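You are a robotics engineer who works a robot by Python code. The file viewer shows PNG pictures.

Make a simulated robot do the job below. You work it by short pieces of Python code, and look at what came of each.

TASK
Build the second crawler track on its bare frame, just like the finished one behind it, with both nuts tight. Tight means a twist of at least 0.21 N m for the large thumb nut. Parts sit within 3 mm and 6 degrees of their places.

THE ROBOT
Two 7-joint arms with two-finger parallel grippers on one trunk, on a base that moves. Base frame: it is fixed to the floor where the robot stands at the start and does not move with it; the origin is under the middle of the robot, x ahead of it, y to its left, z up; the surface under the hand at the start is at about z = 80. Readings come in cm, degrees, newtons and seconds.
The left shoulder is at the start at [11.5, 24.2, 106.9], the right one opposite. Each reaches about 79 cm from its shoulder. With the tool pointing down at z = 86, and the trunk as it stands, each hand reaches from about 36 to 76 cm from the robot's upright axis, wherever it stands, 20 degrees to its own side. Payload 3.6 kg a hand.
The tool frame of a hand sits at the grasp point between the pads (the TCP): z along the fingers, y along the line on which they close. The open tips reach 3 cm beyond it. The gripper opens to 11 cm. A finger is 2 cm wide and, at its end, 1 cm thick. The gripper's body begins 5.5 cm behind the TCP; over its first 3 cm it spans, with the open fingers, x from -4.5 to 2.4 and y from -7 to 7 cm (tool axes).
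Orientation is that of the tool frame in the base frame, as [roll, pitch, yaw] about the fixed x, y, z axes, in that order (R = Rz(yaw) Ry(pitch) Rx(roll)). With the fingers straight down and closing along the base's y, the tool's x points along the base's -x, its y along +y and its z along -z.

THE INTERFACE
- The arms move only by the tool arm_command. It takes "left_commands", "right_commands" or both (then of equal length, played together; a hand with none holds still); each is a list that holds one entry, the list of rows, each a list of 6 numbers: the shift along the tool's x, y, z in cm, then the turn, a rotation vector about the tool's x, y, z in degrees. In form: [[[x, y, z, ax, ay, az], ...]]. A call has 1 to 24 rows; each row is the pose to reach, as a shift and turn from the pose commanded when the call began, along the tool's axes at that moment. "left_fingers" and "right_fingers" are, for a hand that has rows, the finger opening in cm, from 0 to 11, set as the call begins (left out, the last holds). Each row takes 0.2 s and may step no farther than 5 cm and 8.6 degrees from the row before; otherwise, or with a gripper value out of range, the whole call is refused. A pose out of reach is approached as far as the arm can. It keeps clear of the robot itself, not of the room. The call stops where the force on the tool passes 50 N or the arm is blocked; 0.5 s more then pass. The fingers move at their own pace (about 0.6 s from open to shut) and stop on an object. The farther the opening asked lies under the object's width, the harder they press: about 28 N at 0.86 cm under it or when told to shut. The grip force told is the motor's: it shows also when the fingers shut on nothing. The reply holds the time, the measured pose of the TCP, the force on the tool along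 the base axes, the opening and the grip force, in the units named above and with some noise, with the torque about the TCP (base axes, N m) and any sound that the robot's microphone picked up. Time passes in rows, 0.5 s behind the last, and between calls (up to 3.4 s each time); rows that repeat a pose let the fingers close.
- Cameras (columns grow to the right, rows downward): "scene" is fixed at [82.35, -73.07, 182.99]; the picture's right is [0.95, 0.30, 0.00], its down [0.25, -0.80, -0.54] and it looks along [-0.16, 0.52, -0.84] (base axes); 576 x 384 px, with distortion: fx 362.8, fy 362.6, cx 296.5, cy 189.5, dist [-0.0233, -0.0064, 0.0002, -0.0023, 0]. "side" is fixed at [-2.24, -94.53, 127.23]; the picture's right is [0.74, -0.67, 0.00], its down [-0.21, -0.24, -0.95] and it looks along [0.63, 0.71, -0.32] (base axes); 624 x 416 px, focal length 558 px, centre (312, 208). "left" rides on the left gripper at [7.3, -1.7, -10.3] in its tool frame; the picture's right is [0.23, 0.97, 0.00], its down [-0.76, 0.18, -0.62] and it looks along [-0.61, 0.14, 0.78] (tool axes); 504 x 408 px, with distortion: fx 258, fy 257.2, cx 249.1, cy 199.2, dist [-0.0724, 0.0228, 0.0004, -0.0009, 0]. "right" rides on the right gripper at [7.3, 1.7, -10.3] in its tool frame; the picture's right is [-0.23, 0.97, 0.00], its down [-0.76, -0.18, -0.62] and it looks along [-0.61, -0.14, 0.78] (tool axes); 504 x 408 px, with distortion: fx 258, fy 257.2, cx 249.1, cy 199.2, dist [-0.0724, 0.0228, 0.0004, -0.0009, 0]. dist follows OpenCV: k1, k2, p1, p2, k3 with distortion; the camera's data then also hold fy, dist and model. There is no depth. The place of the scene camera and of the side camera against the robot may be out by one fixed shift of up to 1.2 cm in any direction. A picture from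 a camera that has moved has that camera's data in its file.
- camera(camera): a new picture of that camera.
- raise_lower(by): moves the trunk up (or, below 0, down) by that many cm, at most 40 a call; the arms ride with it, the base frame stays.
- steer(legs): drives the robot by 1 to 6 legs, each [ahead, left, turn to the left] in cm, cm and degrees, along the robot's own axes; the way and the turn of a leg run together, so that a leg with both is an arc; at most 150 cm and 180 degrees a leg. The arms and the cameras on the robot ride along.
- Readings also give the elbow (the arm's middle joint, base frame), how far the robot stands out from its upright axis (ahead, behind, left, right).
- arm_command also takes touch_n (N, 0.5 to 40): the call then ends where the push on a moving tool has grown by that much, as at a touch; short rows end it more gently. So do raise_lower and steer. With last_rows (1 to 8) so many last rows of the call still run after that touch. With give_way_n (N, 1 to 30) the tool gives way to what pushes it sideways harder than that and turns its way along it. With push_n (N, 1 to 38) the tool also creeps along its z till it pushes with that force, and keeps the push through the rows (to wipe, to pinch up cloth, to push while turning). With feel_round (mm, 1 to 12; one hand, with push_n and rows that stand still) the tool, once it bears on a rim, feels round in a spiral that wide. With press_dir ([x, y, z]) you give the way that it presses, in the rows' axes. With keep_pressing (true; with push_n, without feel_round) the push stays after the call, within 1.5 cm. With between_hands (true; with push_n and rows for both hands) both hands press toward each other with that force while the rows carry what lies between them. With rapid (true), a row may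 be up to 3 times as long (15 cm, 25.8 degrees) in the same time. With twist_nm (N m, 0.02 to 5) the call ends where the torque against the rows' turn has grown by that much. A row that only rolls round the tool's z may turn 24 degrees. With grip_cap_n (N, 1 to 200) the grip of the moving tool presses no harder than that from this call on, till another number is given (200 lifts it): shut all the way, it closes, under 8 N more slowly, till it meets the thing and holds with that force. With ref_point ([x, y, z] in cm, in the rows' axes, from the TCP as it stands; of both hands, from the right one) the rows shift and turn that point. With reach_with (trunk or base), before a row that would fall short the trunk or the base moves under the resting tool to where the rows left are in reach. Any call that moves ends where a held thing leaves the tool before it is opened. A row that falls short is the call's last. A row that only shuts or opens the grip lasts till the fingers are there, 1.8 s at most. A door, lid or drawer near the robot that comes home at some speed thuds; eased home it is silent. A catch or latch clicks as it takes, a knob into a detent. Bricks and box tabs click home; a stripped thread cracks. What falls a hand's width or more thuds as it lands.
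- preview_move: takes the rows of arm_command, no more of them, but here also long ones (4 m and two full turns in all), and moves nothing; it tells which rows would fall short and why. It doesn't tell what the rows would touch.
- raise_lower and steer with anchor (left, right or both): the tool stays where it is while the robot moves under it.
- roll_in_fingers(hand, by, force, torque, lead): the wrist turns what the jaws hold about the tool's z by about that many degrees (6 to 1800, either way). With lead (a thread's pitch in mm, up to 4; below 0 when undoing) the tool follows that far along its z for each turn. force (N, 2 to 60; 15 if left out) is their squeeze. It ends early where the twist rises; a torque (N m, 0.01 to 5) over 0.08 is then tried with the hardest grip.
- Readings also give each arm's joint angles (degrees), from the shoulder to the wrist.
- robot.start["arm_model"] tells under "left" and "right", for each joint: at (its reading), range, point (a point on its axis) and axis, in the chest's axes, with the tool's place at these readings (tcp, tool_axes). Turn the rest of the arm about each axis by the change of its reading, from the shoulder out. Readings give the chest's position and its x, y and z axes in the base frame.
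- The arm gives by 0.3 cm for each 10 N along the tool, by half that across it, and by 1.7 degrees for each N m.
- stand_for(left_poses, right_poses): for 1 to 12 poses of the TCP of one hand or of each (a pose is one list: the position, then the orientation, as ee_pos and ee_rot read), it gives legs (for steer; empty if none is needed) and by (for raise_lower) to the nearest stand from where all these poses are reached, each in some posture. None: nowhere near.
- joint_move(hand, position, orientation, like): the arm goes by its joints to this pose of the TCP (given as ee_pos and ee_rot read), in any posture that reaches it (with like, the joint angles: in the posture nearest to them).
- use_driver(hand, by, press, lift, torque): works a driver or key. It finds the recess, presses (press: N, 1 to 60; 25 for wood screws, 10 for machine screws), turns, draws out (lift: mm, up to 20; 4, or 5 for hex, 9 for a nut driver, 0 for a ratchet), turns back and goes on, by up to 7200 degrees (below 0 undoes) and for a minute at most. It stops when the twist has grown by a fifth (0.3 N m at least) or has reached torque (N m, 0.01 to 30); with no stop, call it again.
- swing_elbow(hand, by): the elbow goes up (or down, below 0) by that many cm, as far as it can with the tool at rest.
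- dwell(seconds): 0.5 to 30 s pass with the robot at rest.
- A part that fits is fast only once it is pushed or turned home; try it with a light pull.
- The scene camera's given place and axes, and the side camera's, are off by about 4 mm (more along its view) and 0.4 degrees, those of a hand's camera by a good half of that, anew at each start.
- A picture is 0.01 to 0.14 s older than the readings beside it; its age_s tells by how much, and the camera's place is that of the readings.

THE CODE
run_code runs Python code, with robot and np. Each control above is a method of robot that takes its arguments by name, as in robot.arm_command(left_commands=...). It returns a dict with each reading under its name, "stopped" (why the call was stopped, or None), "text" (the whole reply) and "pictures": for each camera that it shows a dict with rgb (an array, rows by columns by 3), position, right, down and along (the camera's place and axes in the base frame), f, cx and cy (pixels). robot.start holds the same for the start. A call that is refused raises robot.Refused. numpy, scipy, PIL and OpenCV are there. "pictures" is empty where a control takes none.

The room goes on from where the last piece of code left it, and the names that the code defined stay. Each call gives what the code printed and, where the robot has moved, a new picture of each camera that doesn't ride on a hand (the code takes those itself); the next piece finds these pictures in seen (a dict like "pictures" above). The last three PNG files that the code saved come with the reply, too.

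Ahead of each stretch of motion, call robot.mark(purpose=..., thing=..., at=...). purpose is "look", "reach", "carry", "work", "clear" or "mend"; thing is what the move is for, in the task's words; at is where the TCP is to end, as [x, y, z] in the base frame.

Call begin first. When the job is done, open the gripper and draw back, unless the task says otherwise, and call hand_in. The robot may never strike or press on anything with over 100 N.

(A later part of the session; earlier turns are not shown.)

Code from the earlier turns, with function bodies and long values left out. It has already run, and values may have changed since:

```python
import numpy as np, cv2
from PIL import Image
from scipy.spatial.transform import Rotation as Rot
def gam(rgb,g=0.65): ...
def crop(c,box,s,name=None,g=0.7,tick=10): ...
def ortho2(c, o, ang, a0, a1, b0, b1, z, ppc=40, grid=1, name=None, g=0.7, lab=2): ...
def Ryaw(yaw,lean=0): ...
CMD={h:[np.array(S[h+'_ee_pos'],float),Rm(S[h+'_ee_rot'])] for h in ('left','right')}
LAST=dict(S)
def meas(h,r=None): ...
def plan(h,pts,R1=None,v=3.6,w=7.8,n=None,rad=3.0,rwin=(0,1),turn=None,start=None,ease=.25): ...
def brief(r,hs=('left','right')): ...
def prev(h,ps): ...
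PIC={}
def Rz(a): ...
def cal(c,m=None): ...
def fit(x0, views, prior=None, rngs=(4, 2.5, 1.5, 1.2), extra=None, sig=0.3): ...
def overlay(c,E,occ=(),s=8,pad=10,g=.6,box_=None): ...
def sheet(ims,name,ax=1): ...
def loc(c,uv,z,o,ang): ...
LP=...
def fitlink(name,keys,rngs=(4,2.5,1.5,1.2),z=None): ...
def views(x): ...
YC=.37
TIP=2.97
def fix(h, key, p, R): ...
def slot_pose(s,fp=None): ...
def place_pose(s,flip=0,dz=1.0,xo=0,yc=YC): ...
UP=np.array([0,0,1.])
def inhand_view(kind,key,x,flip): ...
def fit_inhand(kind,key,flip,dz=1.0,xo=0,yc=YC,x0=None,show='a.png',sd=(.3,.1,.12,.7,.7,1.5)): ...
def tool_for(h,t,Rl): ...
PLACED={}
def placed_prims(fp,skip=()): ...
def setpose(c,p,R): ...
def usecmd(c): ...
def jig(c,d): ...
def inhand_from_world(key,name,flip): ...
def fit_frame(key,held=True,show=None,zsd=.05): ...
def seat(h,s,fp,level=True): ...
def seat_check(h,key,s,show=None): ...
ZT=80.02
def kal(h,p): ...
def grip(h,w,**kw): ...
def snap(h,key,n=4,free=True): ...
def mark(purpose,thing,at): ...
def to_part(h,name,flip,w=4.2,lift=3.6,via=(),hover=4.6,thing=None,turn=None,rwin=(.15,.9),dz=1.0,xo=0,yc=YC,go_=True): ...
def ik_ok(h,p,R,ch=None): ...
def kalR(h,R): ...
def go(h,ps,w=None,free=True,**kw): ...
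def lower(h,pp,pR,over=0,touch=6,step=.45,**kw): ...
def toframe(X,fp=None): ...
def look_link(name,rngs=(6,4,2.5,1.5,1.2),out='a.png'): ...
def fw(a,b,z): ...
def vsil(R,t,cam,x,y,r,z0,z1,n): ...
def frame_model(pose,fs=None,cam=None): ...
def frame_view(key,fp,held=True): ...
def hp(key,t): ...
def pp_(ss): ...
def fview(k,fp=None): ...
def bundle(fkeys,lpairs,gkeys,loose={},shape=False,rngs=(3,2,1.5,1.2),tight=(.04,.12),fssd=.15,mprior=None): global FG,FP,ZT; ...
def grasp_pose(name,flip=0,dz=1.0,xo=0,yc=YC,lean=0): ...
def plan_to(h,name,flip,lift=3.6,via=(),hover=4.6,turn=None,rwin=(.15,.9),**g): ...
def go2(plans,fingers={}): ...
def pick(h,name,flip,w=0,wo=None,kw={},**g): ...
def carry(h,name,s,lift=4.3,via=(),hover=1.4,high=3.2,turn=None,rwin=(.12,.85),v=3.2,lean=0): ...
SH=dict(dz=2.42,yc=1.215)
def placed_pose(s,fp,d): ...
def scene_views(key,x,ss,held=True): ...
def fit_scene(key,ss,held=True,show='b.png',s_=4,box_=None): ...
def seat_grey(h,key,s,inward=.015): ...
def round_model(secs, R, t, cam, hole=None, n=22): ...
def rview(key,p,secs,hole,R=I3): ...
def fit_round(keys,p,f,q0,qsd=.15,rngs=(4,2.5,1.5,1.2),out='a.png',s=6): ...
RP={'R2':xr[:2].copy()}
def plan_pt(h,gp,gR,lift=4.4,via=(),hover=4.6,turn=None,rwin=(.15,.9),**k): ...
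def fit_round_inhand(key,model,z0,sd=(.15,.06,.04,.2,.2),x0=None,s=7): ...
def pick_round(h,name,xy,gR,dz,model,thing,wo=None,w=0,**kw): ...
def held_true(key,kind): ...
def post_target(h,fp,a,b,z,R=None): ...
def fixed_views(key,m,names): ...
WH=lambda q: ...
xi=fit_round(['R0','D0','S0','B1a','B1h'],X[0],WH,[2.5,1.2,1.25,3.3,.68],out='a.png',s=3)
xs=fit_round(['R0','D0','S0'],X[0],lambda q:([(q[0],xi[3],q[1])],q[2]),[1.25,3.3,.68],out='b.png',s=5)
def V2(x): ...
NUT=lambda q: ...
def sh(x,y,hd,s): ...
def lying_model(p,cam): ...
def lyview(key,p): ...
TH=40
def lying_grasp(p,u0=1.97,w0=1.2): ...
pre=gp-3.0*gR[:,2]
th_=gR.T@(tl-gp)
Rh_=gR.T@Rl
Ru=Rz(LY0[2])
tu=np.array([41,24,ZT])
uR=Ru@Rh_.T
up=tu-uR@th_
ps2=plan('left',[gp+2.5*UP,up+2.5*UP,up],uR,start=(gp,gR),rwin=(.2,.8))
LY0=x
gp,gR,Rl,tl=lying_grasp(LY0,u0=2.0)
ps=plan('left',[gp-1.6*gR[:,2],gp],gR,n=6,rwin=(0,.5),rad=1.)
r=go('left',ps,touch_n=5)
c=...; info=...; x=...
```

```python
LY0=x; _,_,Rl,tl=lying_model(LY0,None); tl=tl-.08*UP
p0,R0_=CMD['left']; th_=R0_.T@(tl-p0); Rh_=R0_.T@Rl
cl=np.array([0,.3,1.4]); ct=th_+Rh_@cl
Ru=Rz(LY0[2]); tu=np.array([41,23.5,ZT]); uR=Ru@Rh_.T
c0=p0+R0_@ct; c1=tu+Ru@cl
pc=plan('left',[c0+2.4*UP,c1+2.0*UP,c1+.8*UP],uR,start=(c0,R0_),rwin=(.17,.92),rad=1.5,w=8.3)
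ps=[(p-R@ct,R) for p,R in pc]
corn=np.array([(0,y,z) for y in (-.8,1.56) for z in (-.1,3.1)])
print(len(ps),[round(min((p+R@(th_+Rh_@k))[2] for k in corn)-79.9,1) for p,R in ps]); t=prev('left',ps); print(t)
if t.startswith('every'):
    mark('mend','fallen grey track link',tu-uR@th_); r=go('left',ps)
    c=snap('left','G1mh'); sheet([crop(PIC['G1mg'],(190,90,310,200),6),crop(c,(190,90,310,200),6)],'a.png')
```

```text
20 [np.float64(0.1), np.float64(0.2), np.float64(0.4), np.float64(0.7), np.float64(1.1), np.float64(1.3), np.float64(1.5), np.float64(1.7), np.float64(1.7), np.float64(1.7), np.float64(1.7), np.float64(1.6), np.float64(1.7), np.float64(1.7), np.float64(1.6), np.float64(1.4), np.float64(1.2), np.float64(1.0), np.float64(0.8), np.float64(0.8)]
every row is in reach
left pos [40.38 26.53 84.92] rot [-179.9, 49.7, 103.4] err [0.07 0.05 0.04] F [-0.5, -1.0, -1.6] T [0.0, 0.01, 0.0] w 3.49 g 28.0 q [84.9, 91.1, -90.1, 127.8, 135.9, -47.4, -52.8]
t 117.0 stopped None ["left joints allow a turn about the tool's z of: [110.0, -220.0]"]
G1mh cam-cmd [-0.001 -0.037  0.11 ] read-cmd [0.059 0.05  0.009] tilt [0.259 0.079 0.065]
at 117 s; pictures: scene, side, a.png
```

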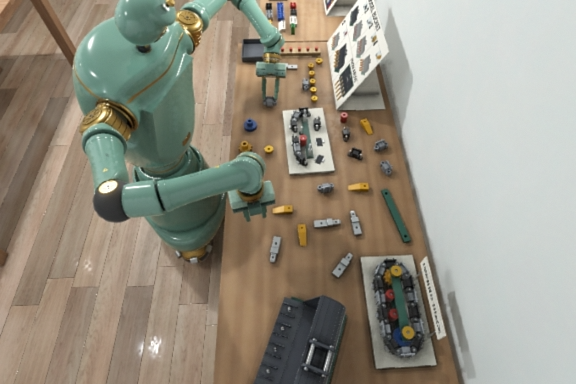

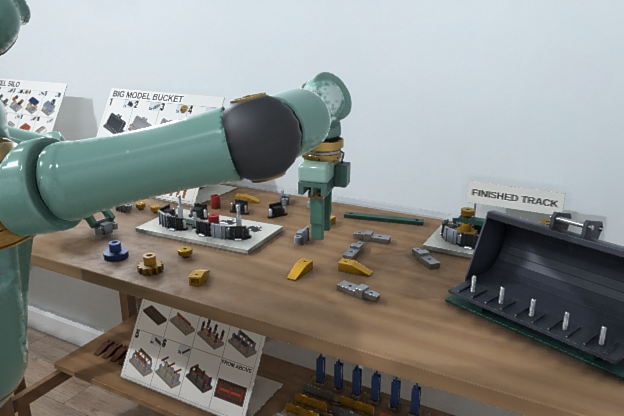

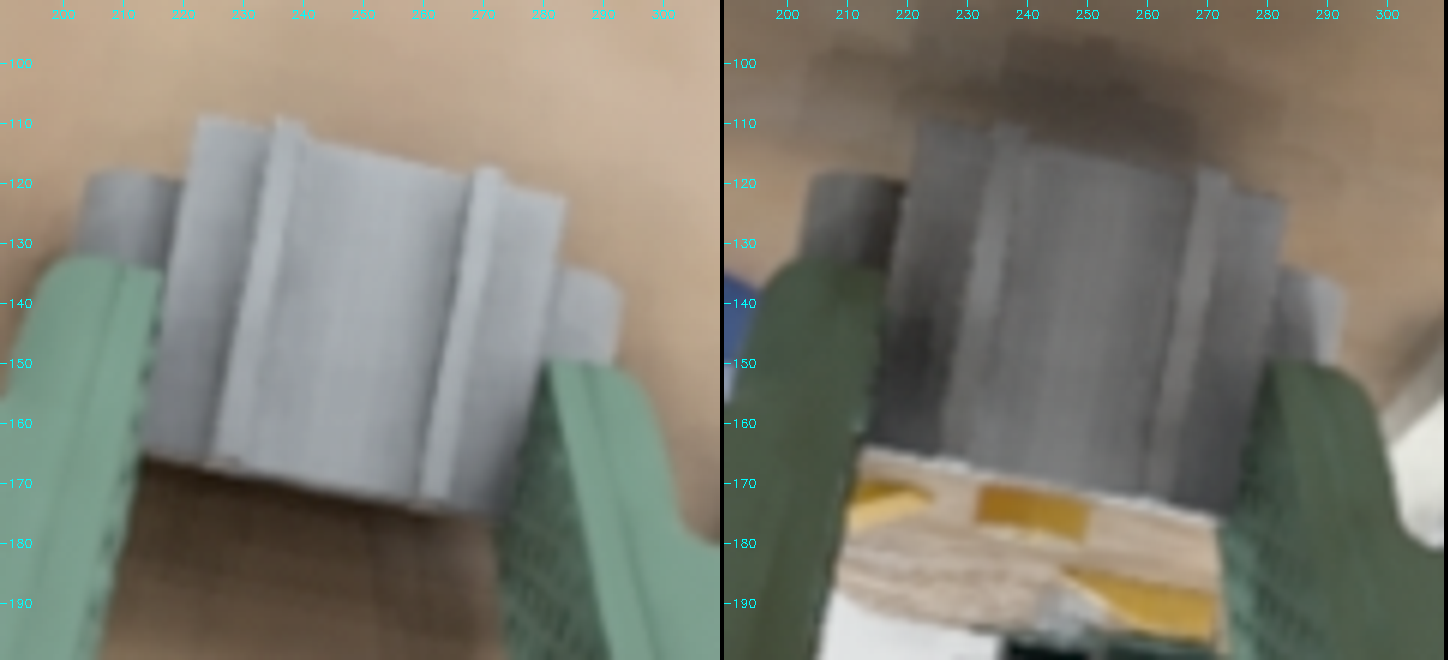

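```python
pp=tu-CMD['left'][1]@th_
r=lower('left',pp,CMD['left'][1],over=.2,touch=3.5,step=.25)
if meas('left')[0][2]-pp[2]<.25:
    grip('left',4.8)
    LP['G1']=[41,23.5,LY0[2]]
    gp,gR=grasp_pose('G1',0)
    ps=plan('left',[CMD['left'][0]-2.2*CMD['left'][1][:,2]+1.5*UP,gp+5.4*UP,gp+4.6*UP],gR,rwin=(.22,1),w=8.3,rad=2); t=prev('left',ps); print(len(ps),t,[round((p+3*R[:,2])[2],1) for p,R in ps])
    if t.startswith('every'):
        mark('mend','fallen grey track link',gp); go('left',ps); snap('left','G1a'); look_link('G1')
```

```text
left pos [40.39 26.44 84.27] rot [-179.8, 50.1, 103.5] err [0. 0. 0.] F [0.8, 0.5, -0.7] T [0.01, 0.01, -0.01] w 3.49 g 28.3 q [83.9, 90.6, -90.7, 127.0, 136.3, -46.0, -55.1]
t 118.7 stopped stopped in row 6 (left hand): the force on the tool changed by as much as was asked; the commanded pose now lies on the row's line, as far along as the tool got ["left joints allow a turn about the tool's z of: [110.0, -220.0]", "stopped in row 6 (left hand): the force on the tool changed by as much as was asked; the commanded pose now lies on the row's line, as far along as the tool got"]
height over seat 0.18327371047487873
left pos [40.27 26.45 84.17] rot [-179.7, 50.1, 103.5] err [-0.04 -0.02 -0.1 ] F [0.0, -0.1, -0.2] T [0.03, 0.0, -0.03] w 4.82 g 0.0 q [83.8, 90.6, -90.8, 127.1, 136.1, -45.8, -55.2]
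t 119.2 stopped None ["left joints allow a turn about the tool's z of: [110.0, -220.0]"]
21 every row is in reach [np.float64(82.4), np.float64(82.5), np.float64(82.7), np.float64(83.0), np.float64(83.4), np.float64(83.8), np.float64(84.1), np.float64(84.5), np.float64(84.9), np.float64(85.1), np.float64(85.3), np.float64(85.5), np.float64(85.6), np.float64(85.7), np.float64(85.9), np.float64(86.0), np.float64(86.1), np.float64(86.0), np.float64(85.8), np.float64(85.6), np.float64(85.6)]
left pos [40.9  23.92 88.53] rot [179.8, 0.1, 13.4] err [-0.01  0.06 -0.04] F [-0.4, 0.0, 0.0] T [-0.01, 0.02, 0.02] w 4.82 g 0.0 q [101.6, 61.5, -84.5, 132.9, 127.4, -113.3, -58.1]
t 123.7 stopped None ["left joints allow a turn about the tool's z of: [140.0, -250.0]"]
G1a cam-cmd [0.071 0.012 0.02 ] read-cmd [-0.037  0.031 -0.029] tilt [-0.027 -0.134 -0.016]
G1 [41.011 23.563 13.544] [0.004 0.003 0.118] [(129, 0.17)]
at 124 s; pictures: scene, side, a.png
```

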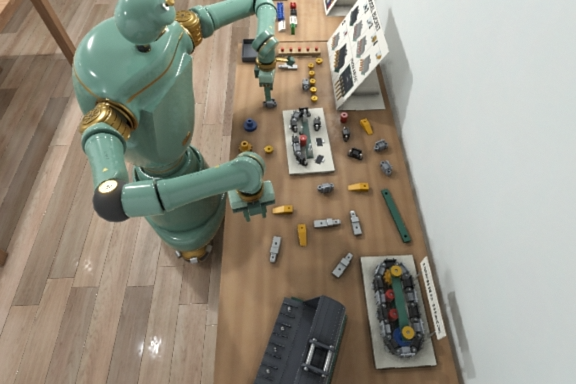

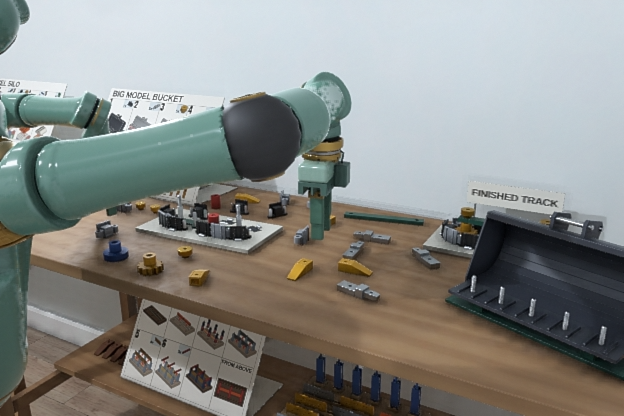

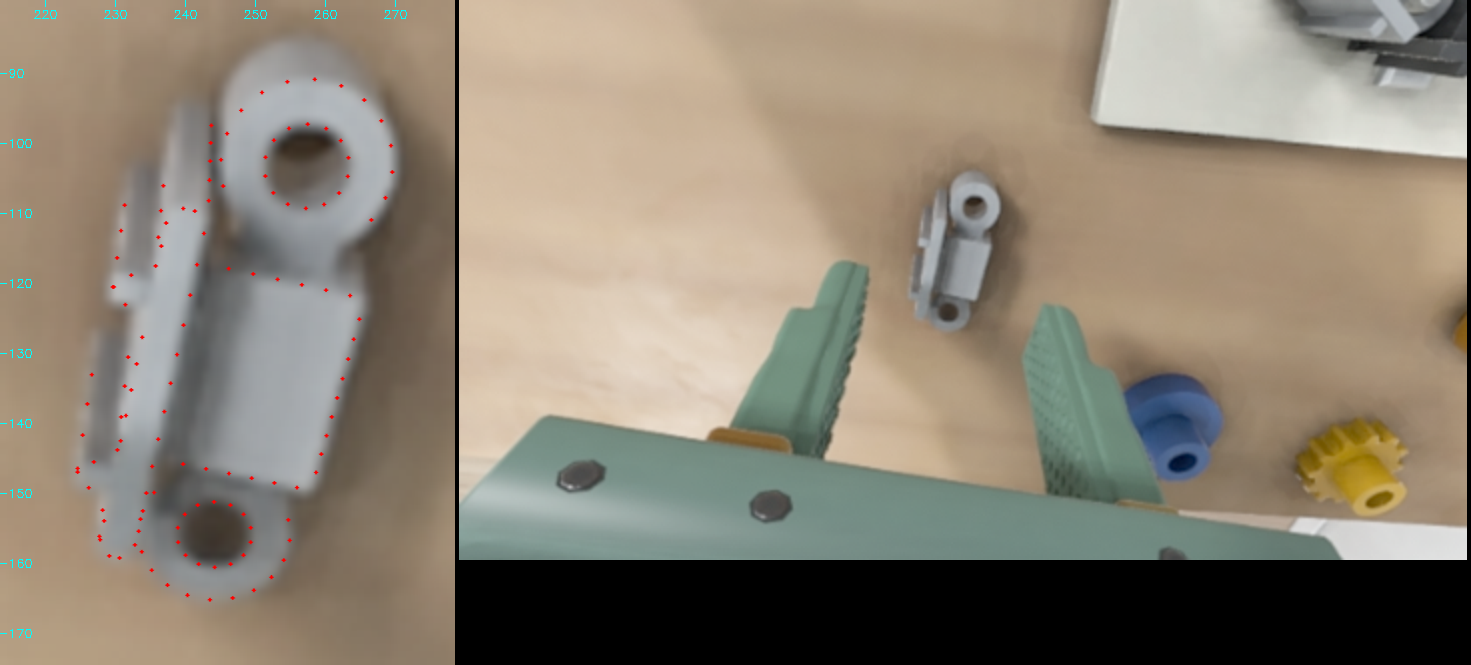

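```python
xh,im=pick('left','G1',0,wo=3.8,dz=.75)
Image.fromarray(im).save('a.png')
if abs(LAST['left_gripper_width']-2.29)<.08:
    c=carry('left','G1','T01',lift=5.2,hover=3.4,high=4.8,via=[fw(-1,15,89.8)],rwin=(.2,.8))
    if c and not LAST['stopped']: pp,pR=seat_grey('left','G1h','T01')
```

```text
left pos [41.01 23.78 83.75] rot [179.9, 0.2, 13.4] err [ 0.06 -0.11  0.03] F [0.2, -1.0, -0.5] T [-0.01, -0.03, 0.01] w 2.31 g 28.1 q [93.2, 61.2, -85.5, 132.2, 116.3, -108.3, -61.2]
t 126.0 stopped None ["left joints allow a turn about the tool's z of: [140.0, -240.0]"]
G1g cam-cmd [-0.053  0.014  0.018] read-cmd [ 0.08  -0.119  0.023] tilt [-0.167  0.026 -0.174]
[0.006 0.37  3.726 0.    0.    0.   ]
in hand [ 0.037  0.398  3.726  0.096  0.068 -0.364] [0.013 0.007 0.019 0.127 0.128 0.112] [(106, 0.22)]
15 every row is in reach
left pos [59.12 21.58 88.3 ] rot [-179.9, -0.3, -37.1] err [0.14 0.14 0.07] F [0.3, 0.5, -1.5] T [0.0, -0.02, 0.01] w 2.31 g 28.1 q [93.8, 37.0, -72.0, 87.4, 123.5, -124.6, -125.4]
t 129.4 stopped None ["left joints allow a turn about the tool's z of: [70.0, -330.0]"]
G1h cam-cmd [ 0.027 -0.091 -0.033] read-cmd [0.101 0.129 0.063] tilt [-0.14  -0.21   0.055]
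frame d [-0.006  0.025  0.032 -0.189] [0.007 0.005 0.012 0.047] [(79, 0.14), (1, 0.03), (95, 0.23)]
  S0 [ 0.     0.009 -0.017] [0.06  0.024 0.997]
  S1 [0.057 0.033 0.157] [0.008 0.005 0.15 ]
pin gap 4.070706386555685 mid off [ 0.028 -0.015  0.08 ] yaw off -0.12017670265379365
correction [-0.002 -0.    -3.296] turn -0.2654124463275025
at 129 s; pictures: scene, side, a.png, b.png
```

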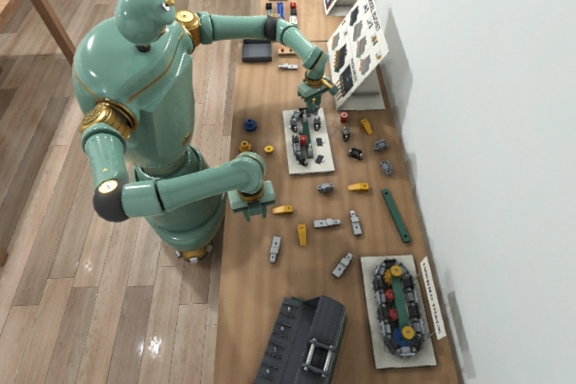

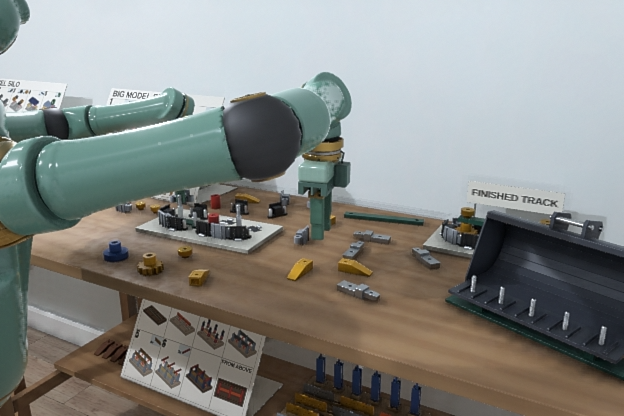

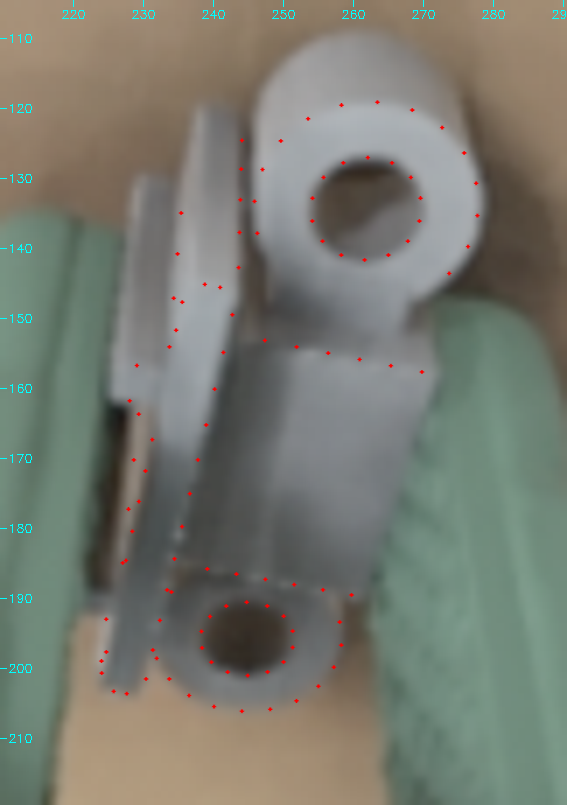

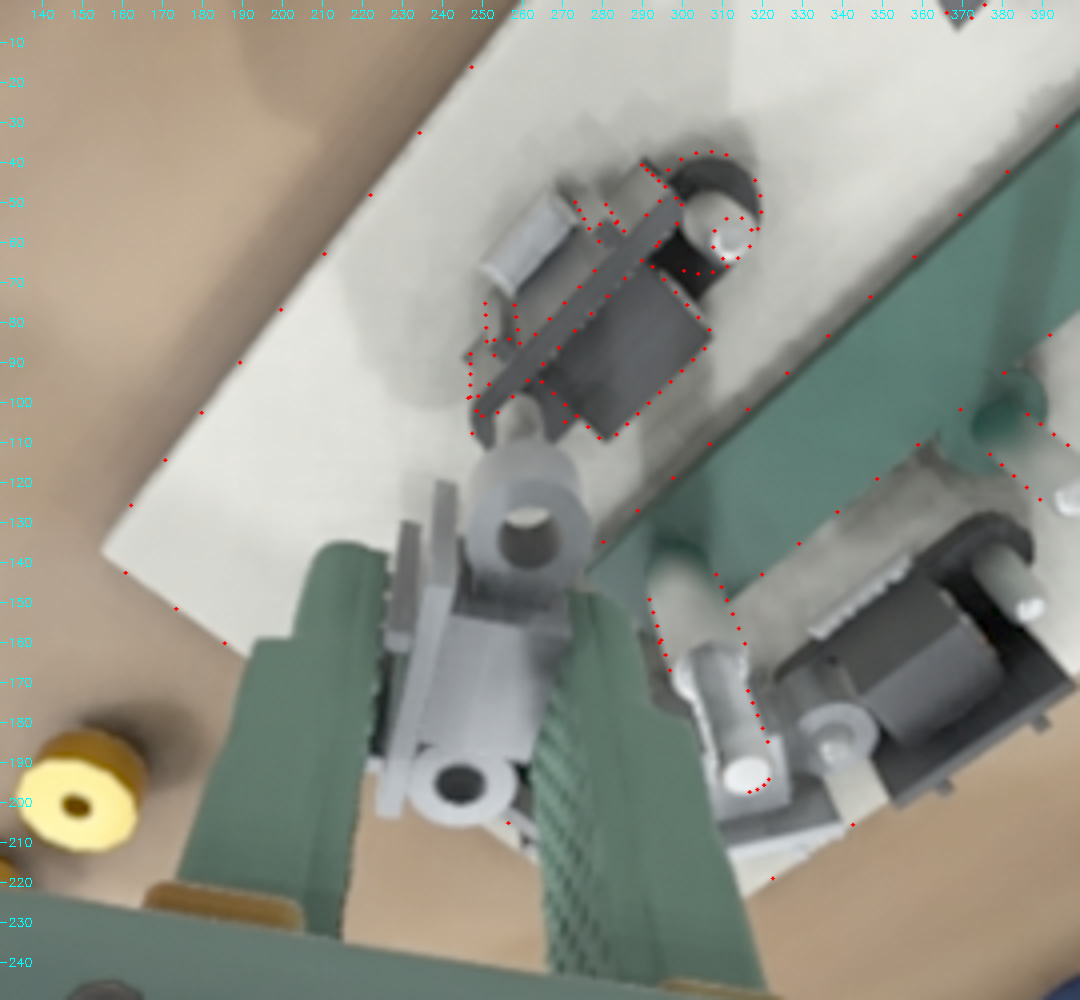

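```python
r=lower('left',pp,pR,over=.0,touch=7,step=.4)
c=snap('left','G1s',free=False); x=seat_check('left','G1s','T01'); crop(c,(170,40,350,240),5,'a.png',g=.7)
```

```text
left pos [58.97 21.41 85.  ] rot [-179.9, -0.3, -37.1] err [-0.05 -0.04  0.06] F [-0.8, -0.5, 0.2] T [0.02, -0.02, -0.01] w 2.31 g 28.0 q [89.3, 36.6, -71.1, 87.1, 118.0, -121.2, -128.1]
t 131.6 stopped None ["left joints allow a turn about the tool's z of: [60.0, -330.0]"]
height over seat 0.05957284781668193
G1s cam-cmd [ 0.053 -0.064  0.059] read-cmd [-0.047 -0.04   0.06 ] tilt [-0.031 -0.13   0.35 ]
frame d [-0.041  0.039  0.018 -0.48 ] [(61, 0.17)] link in slot (along,out,up) [ 0.018 -0.036  0.094] yaw 0.21881676483411638
at 132 s; pictures: scene, side, a.png
```

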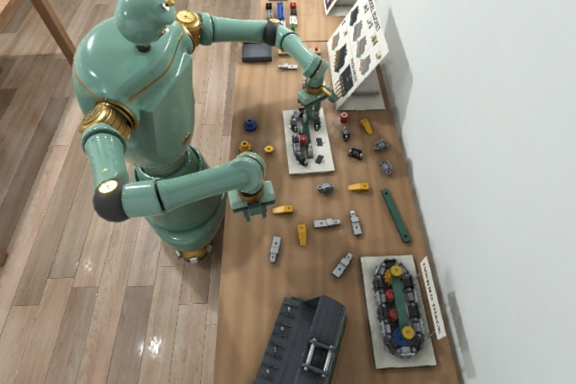

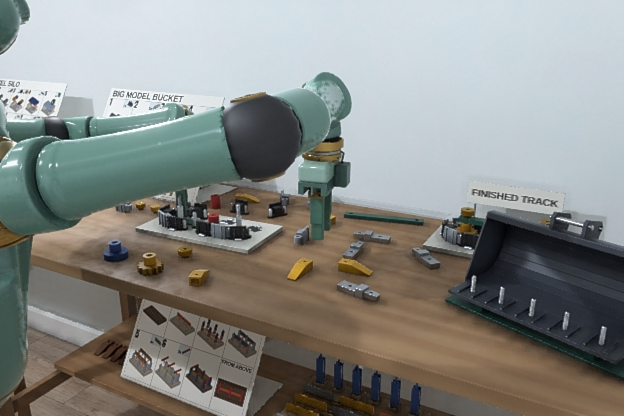

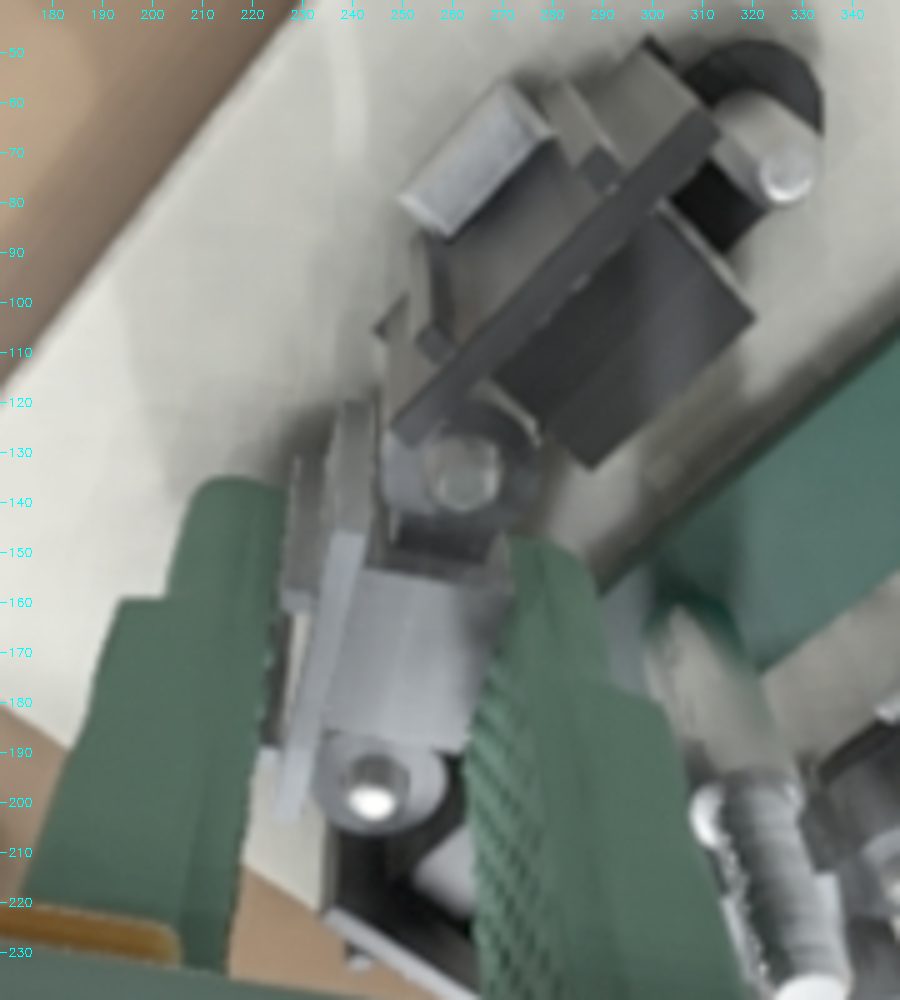

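```python
PLACED['T01']='G1'
for f in (1,0):
    gp,gR=grasp_pose('G3',f,**SH); pp2,pR2=place_pose('T56',f,**SH)
    print('G3',f,prev('left',plan('left',[CMD['left'][0]+4*UP,gp+4*UP,gp],gR,v=5,w=8.5)+plan('left',[gp+5*UP,pp2+5*UP,pp2],pR2,start=(gp,gR),v=5,w=8.5)))
```

```text
G3 1 every row is in reach
G3 0 every row is in reach
at 132 s; pictures: scene, side
```

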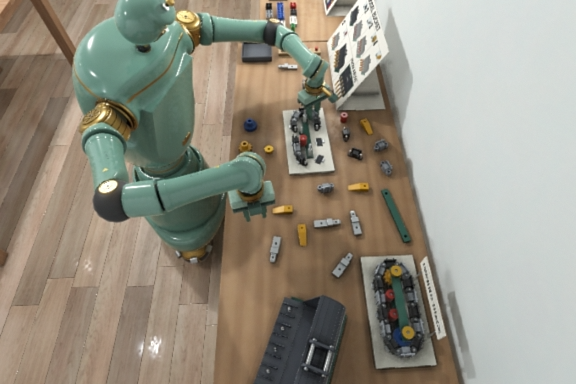

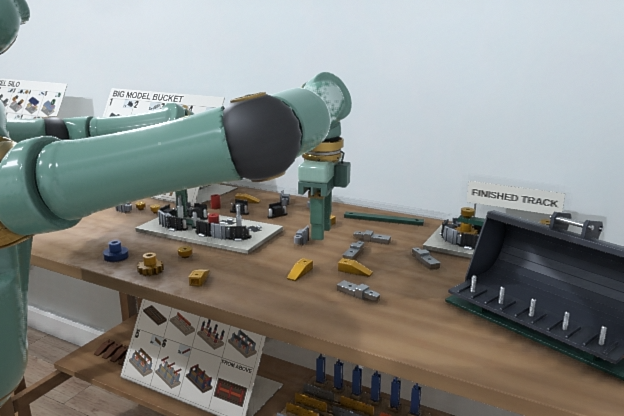

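```python
mark('clear','grey track link',CMD['left'][0]+3.6*UP)
grip('left',3.0)
ps,ok,g=plan_to('left','G3',1,lift=4.4,hover=3.4,rwin=(.35,.95),**SH)
if ok:
    mark('reach','grey track link',g); go('left',ps); snap('left','G3a'); look_link('G3')
```

```text
left pos [58.99 21.44 85.  ] rot [-179.9, -0.3, -37.0] err [-0.03 -0.01  0.06] F [0.6, 0.5, 0.2] T [0.0, 0.0, 0.01] w 3.0 g 0.0 q [89.3, 36.6, -71.1, 87.0, 118.0, -121.2, -128.2]
t 132.1 stopped None ["left joints allow a turn about the tool's z of: [60.0, -330.0]"]
left 11 every row is in reach
left pos [50.23 38.03 88.76] rot [-179.8, -0.2, -75.7] err [-0.04  0.06 -0.03] F [0.1, -0.1, 0.0] T [0.02, -0.01, -0.02] w 3.0 g 0.1 q [75.0, 65.4, -49.4, 105.7, 129.6, -132.1, -172.5]
t 134.7 stopped None ["left joints allow a turn about the tool's z of: [20.0, -360.0]"]
G3a cam-cmd [ 0.073  0.004 -0.09 ] read-cmd [-0.046  0.044 -0.006] tilt [-0.117 -0.183  0.236]
G3 [ 51.49   38.288 103.649] [0.003 0.004 0.124] [(104, 0.15)]
at 135 s; pictures: scene, side, a.png
```

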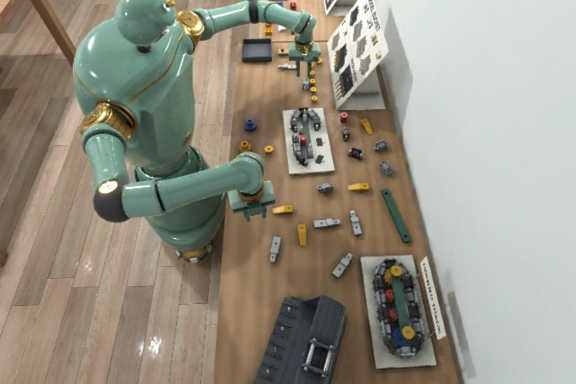

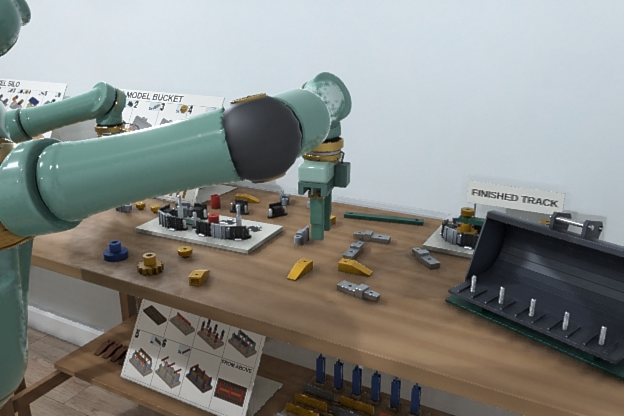

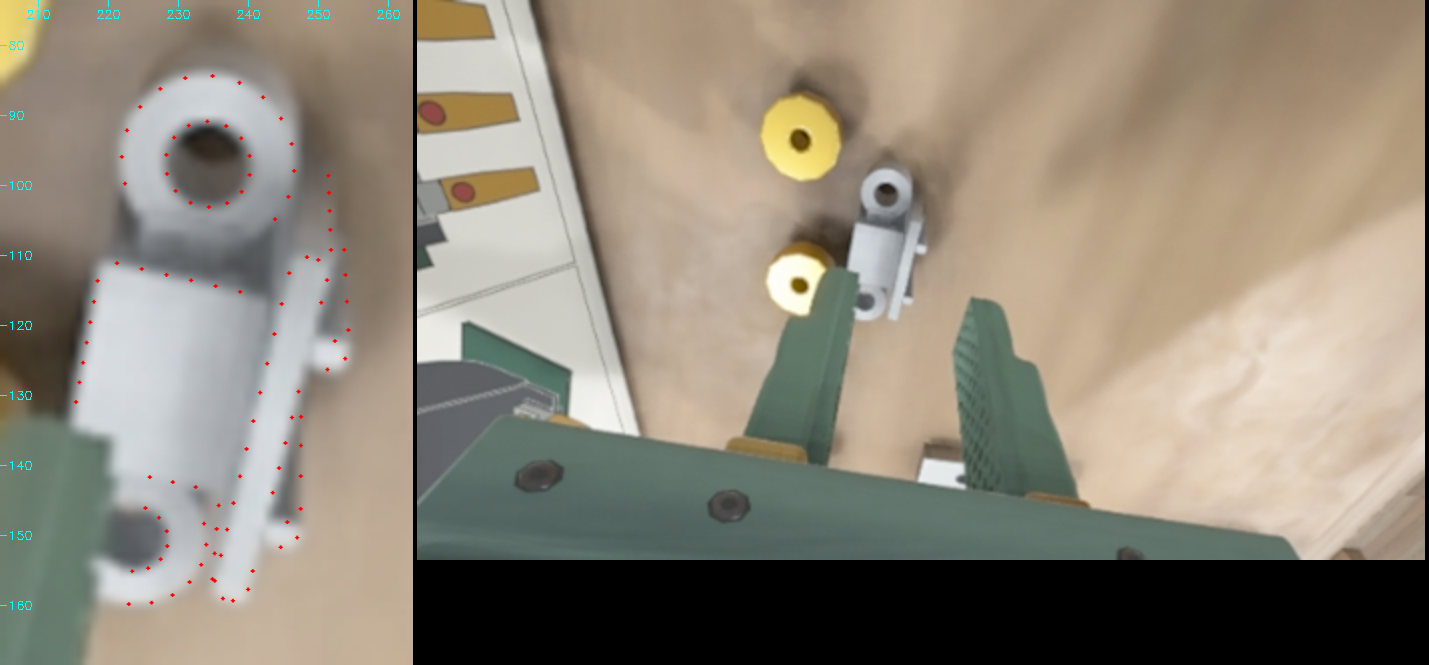

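```python
def pick(h,name,flip,w=0,wo=None,kw={},**g):
    gp,gR=grasp_pose(name,flip,**g); H=CMD[h][0][2]-gp[2]
    ps=plan(h,[gp+H*.6*UP,gp],gR,n=6,rwin=(0,.55),rad=1.2); t=prev(h,ps); assert t.startswith('every'),t
    mark('reach',('black' if name[0]=='B' else 'grey')+' track link',gp)
    r=go(h,ps,wo,quiet=True); p,R=meas(h)
    if r['stopped'] or np.abs(p-gp).max()>.33 or np.degrees(Rot.from_matrix(R@gR.T).magnitude())>1: brief(r,[h]); raise RuntimeError('pose')
    grip(h,w,**kw); snap(h,name+'g')
    x0=inhand_from_world(name+'g',name,flip); x0[1]=(-1 if flip else 1)*g.get('yc',YC); print(x0)
    return fit_inhand(name[0],name+'g',flip,x0=x0,sd=(.1,.06,.03,.15,.15,.5),show=None)
xh,im=pick('left','G3',1,wo=1.8,**SH)
Image.fromarray(im).save('a.png')
```

```text
left pos [50.26 38.03 85.46] rot [-179.8, -0.3, -76.1] err [-0.04  0.04  0.07] F [-0.8, 0.9, -0.7] T [0.01, 0.0, -0.05] w 0.6 g 28.7 q [60.9, 60.6, -36.4, 105.1, 124.3, -136.1, -172.9]
t 136.9 stopped None ["left joints allow a turn about the tool's z of: [10.0, -360.0]"]
G3g cam-cmd [-0.029  0.068  0.078] read-cmd [-0.033  0.03   0.056] tilt [-0.142  0.004  0.116]
[-0.003 -1.215  5.404  0.     0.     0.   ]
in hand [-0.036 -1.251  5.372  0.115 -0.026  0.148] [0.012 0.006 0.025 0.141 0.148 0.148] [(63, 0.14)]
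at 137 s; pictures: scene, side, a.png
```

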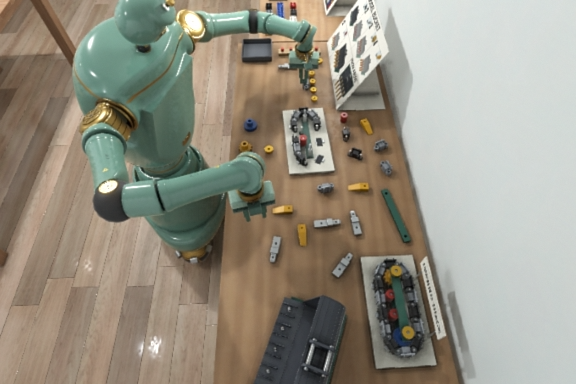

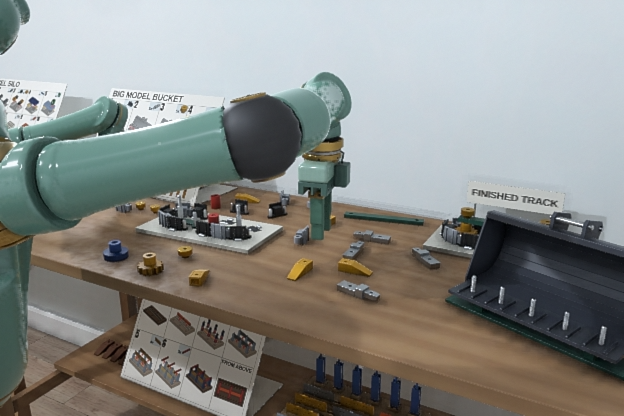

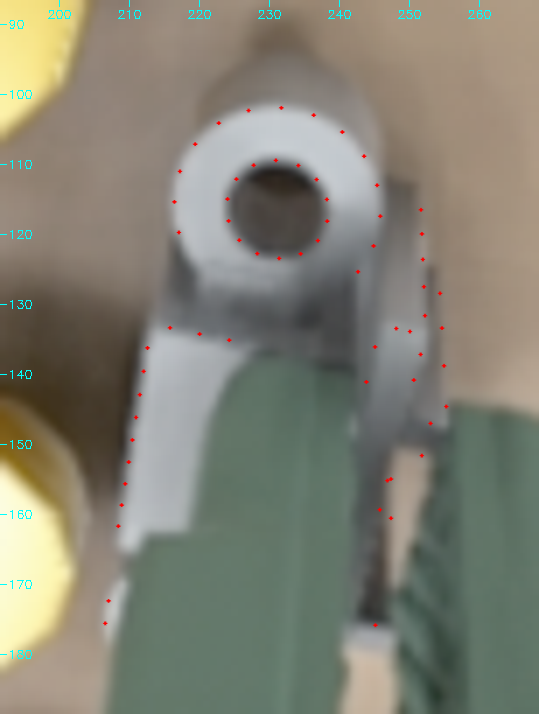

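```python
c=carry('left','G3','T56',lift=5.4,hover=3.4,high=4.6,via=[fw(-6.5,12,91.3)],rwin=(.1,.6))
if c and not LAST['stopped']:
    pp,pR=seat_grey('left','G3h','T56')
    sheet([crop(PIC['G3g'],(195,85,270,190),7,g=.8),crop(PIC['G3h'],(195,85,270,190),7,g=.8)],'a.png')
```

```text
15 every row is in reach
left pos [54.24 10.77 89.89] rot [179.9, 0.2, -66.5] err [-0.02  0.07  0.02] F [-0.1, -0.2, -1.3] T [0.0, 0.01, 0.02] w 0.6 g 28.2 q [90.4, 24.3, -65.9, 95.2, 130.8, -139.3, -127.1]
t 140.3 stopped None ["left joints allow a turn about the tool's z of: [60.0, -350.0]"]
G3h cam-cmd [-0.068 -0.046 -0.095] read-cmd [-0.005  0.063  0.029] tilt [0.136 0.186 0.149]
frame d [ 0.078  0.106 -0.019  0.059] [0.006 0.01  0.016 0.055] [(88, 0.29), (75, 0.28), (0, None)]
  S5 [0.017 0.048 0.203] [0.013 0.008 0.182]
  S6 [0. 0. 0.] [0.06 0.05 1.  ]
pin gap 3.9838063216965227 mid off [0.008 0.012 0.08 ] yaw off -0.7889781564459213
correction [ 0.083  0.104 -3.324] turn -0.43973465657489896
at 140 s; pictures: scene, side, b.png, a.png
```

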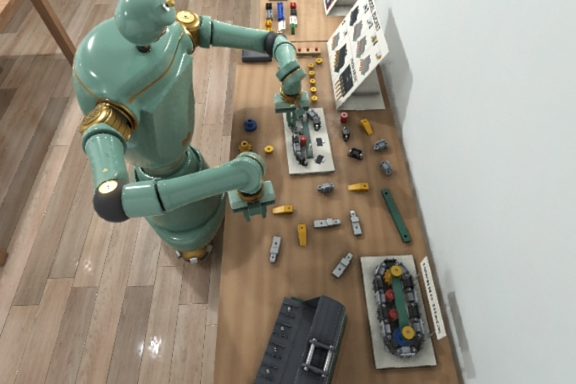

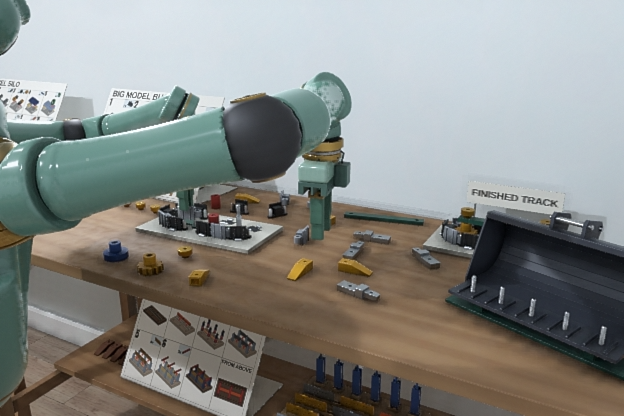

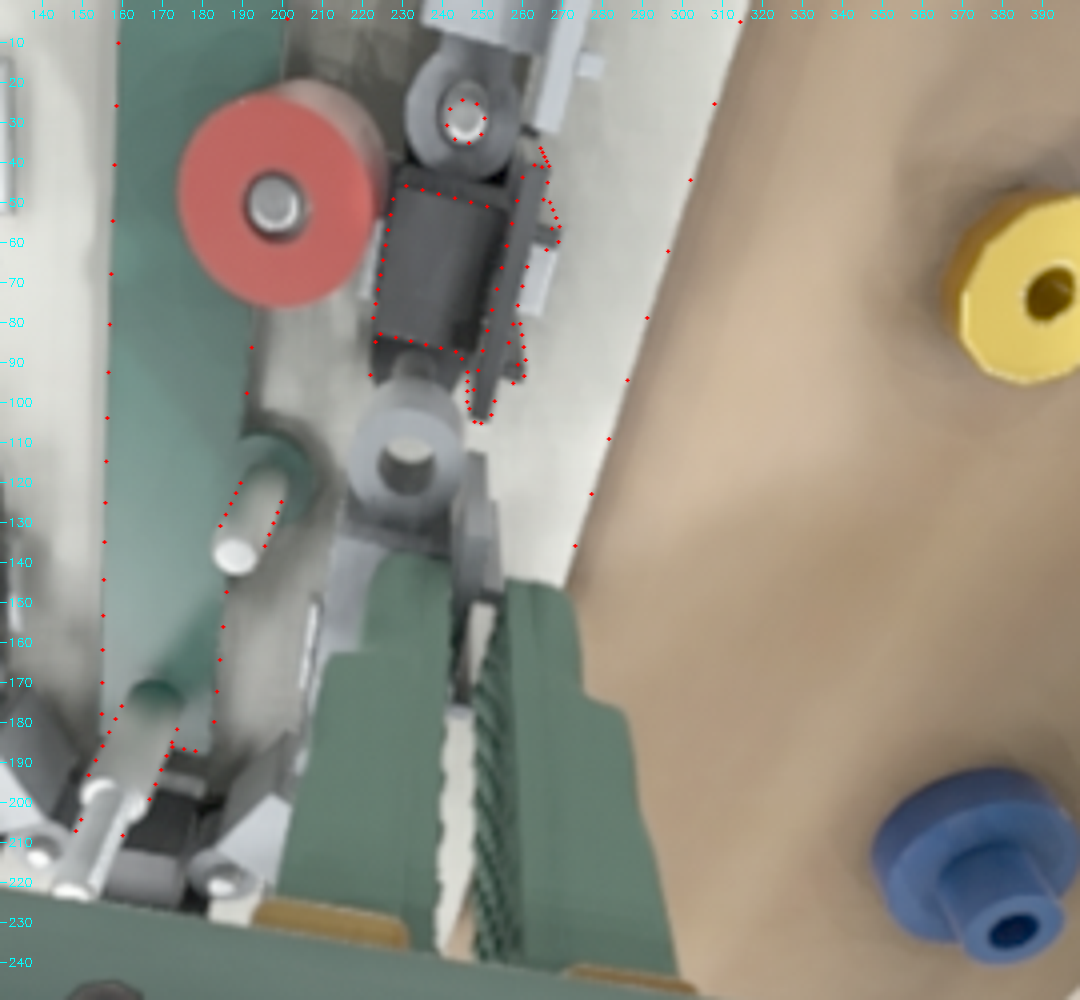

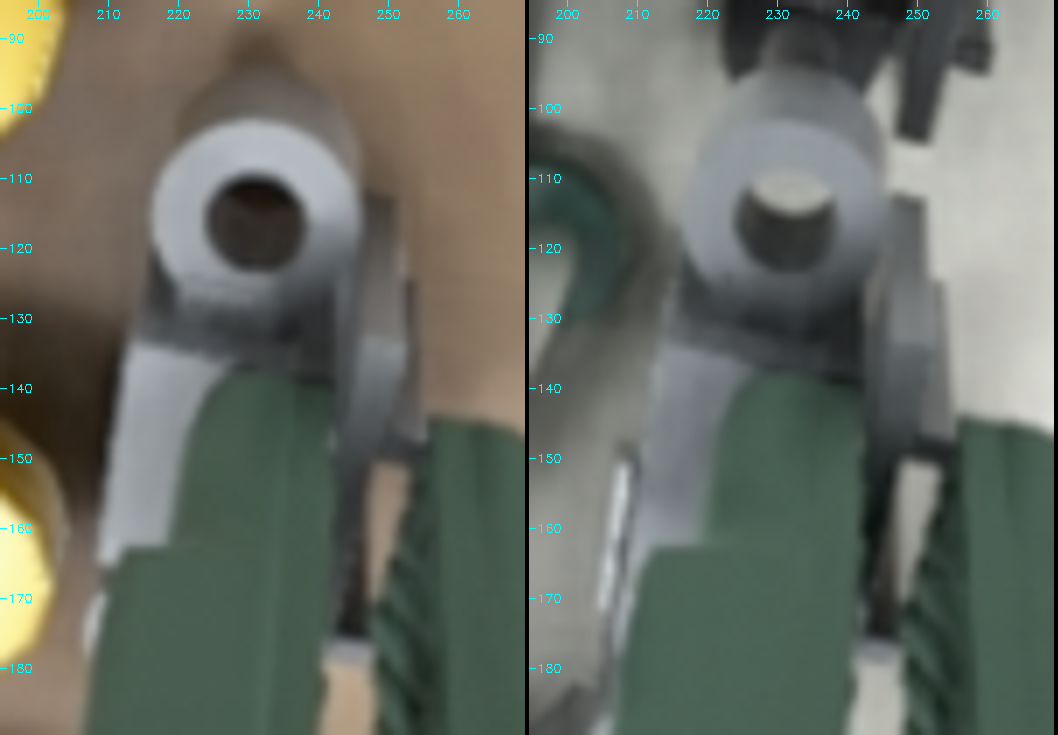

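```python
r=lower('left',pp,pR,over=.0,touch=7,step=.4)
c=snap('left','G3s',free=False); x=seat_check('left','G3s','T56'); crop(c,(150,40,330,240),5,'a.png',g=.7)
```

```text
left pos [54.35 10.75 86.59] rot [-179.9, 0.1, -66.9] err [ 0.02 -0.06  0.05] F [0.8, 0.3, 1.8] T [-0.01, -0.05, 0.01] w 0.6 g 27.8 q [84.9, 23.9, -64.2, 95.1, 124.3, -137.9, -130.5]
t 142.5 stopped None ["left joints allow a turn about the tool's z of: [50.0, -350.0]"]
height over seat 0.05356937779961868
G3s cam-cmd [ 0.149 -0.107  0.012] read-cmd [ 0.021 -0.061  0.054] tilt [-0.034 -0.064  0.159]
frame d [ 0.006  0.078 -0.077 -0.092] [(65, 0.2)] link in slot (along,out,up) [-0.008 -0.063  0.138] yaw -0.32275264367461887
at 143 s; pictures: scene, side, a.png
```

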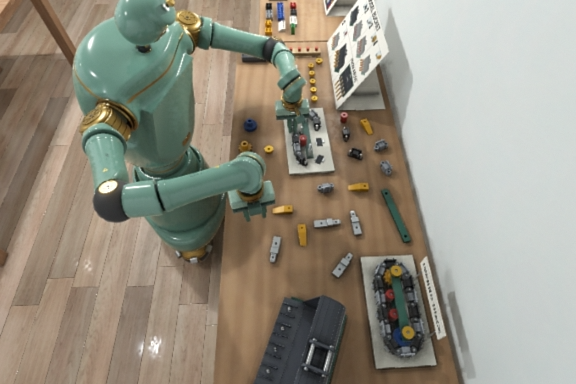

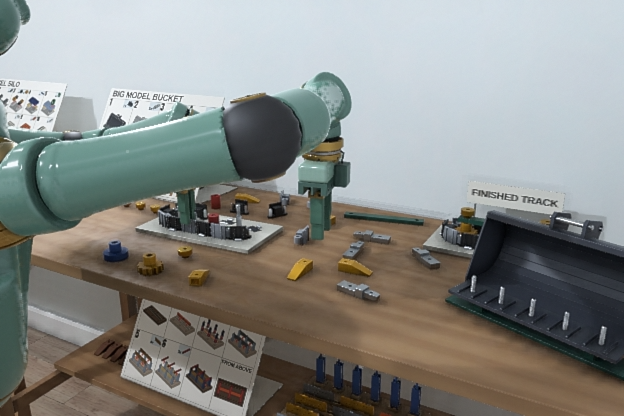

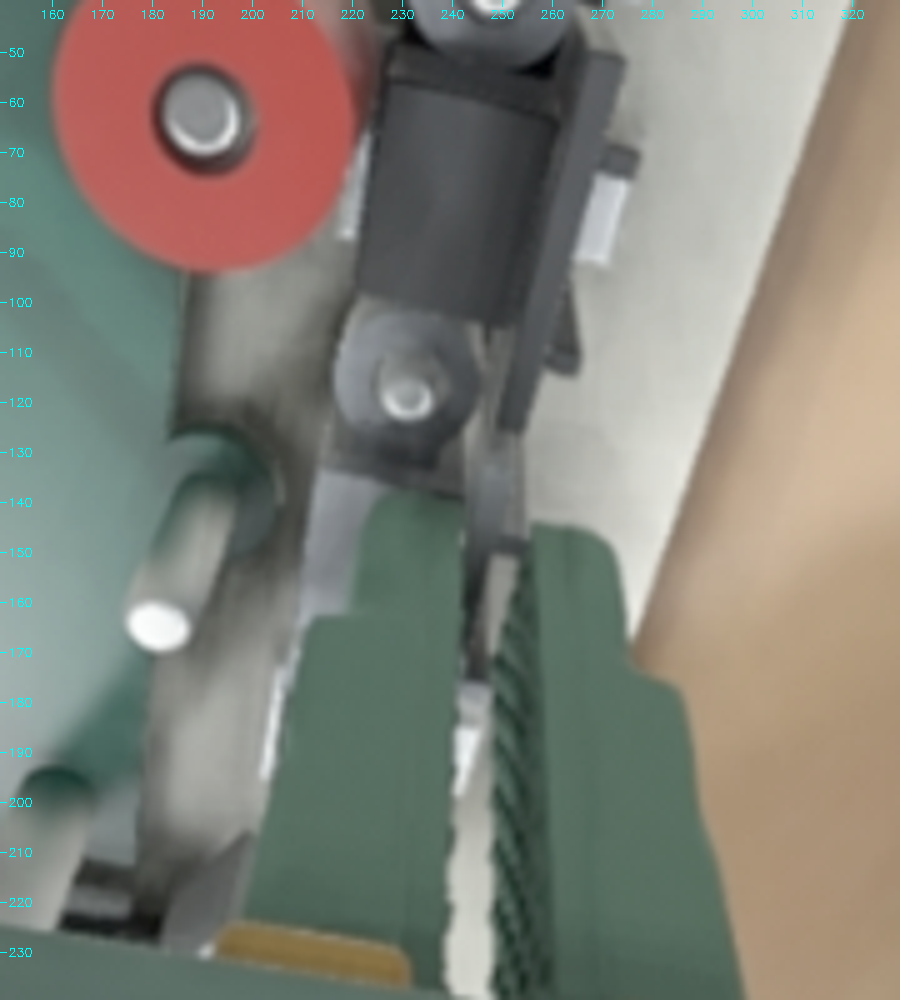

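```python
PLACED['T56']='G3'
HUB=([(1.19,1.35,3.3)],.62); IDL=([(2.48,0,1.35),(1.19,1.35,3.3)],.62)
RP['SP']=xs[:2].copy(); RP['ID']=xi[:2].copy()
gp=np.r_[RP['SP'],ZT+1.85+TIP]; gR=Ryaw(-40)
mark('clear','grey track link',CMD['left'][0]+2.6*UP)
grip('left',1.6)
ps,ok=plan_pt('left',gp,gR,lift=3.2,hover=3.8,rwin=(.2,.9))
print(prev('left',ps+[(gp,gR)]))
if ok:
    mark('reach','yellow sprocket',gp); go('left',ps); snap('left','SPa')
    x=fit_round(['SPa'],RP['SP'],lambda q:([(q[0],1.35,q[1])],q[2]),[1.19,3.3,.62],qsd=.05); RP['SP']=x[:2]
    ortho2(cal(PIC['SPa']),x[:2],0,-3.5,3.5,-3.5,3.5,ZT+1.35,ppc=80,grid=.5,lab=1,name='b.png')
```

```text
left pos [54.32 10.71 86.56] rot [180.0, 0.1, -67.0] err [-0.01 -0.1   0.02] F [0.1, -1.1, 1.2] T [-0.03, -0.02, -0.04] w 1.6 g 0.0 q [84.9, 23.9, -64.3, 95.2, 124.3, -137.9, -130.4]
t 143.2 stopped None ["left joints allow a turn about the tool's z of: [50.0, -350.0]"]
left 8 every row is in reach
every row is in reach
left pos [40.03  0.22 88.63] rot [-179.9, 0.0, -39.9] err [-0.03 -0.01  0.01] F [-0.4, -0.1, -1.1] T [0.03, 0.02, -0.03] w 1.61 g 0.1 q [98.0, 13.7, -81.8, 115.1, 128.5, -122.7, -77.0]
t 145.3 stopped None ["left joints allow a turn about the tool's z of: [120.0, -320.0]"]
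SPa cam-cmd [0.009 0.102 0.072] read-cmd [-0.026 -0.027 -0.006] tilt [ 0.082 -0.048  0.039]
[40.048  0.387  1.206  3.244  0.638] [0.011 0.008 0.006 0.028 0.007] [(49, 0.08)]
at 145 s; pictures: scene, side, a.png, b.png
```

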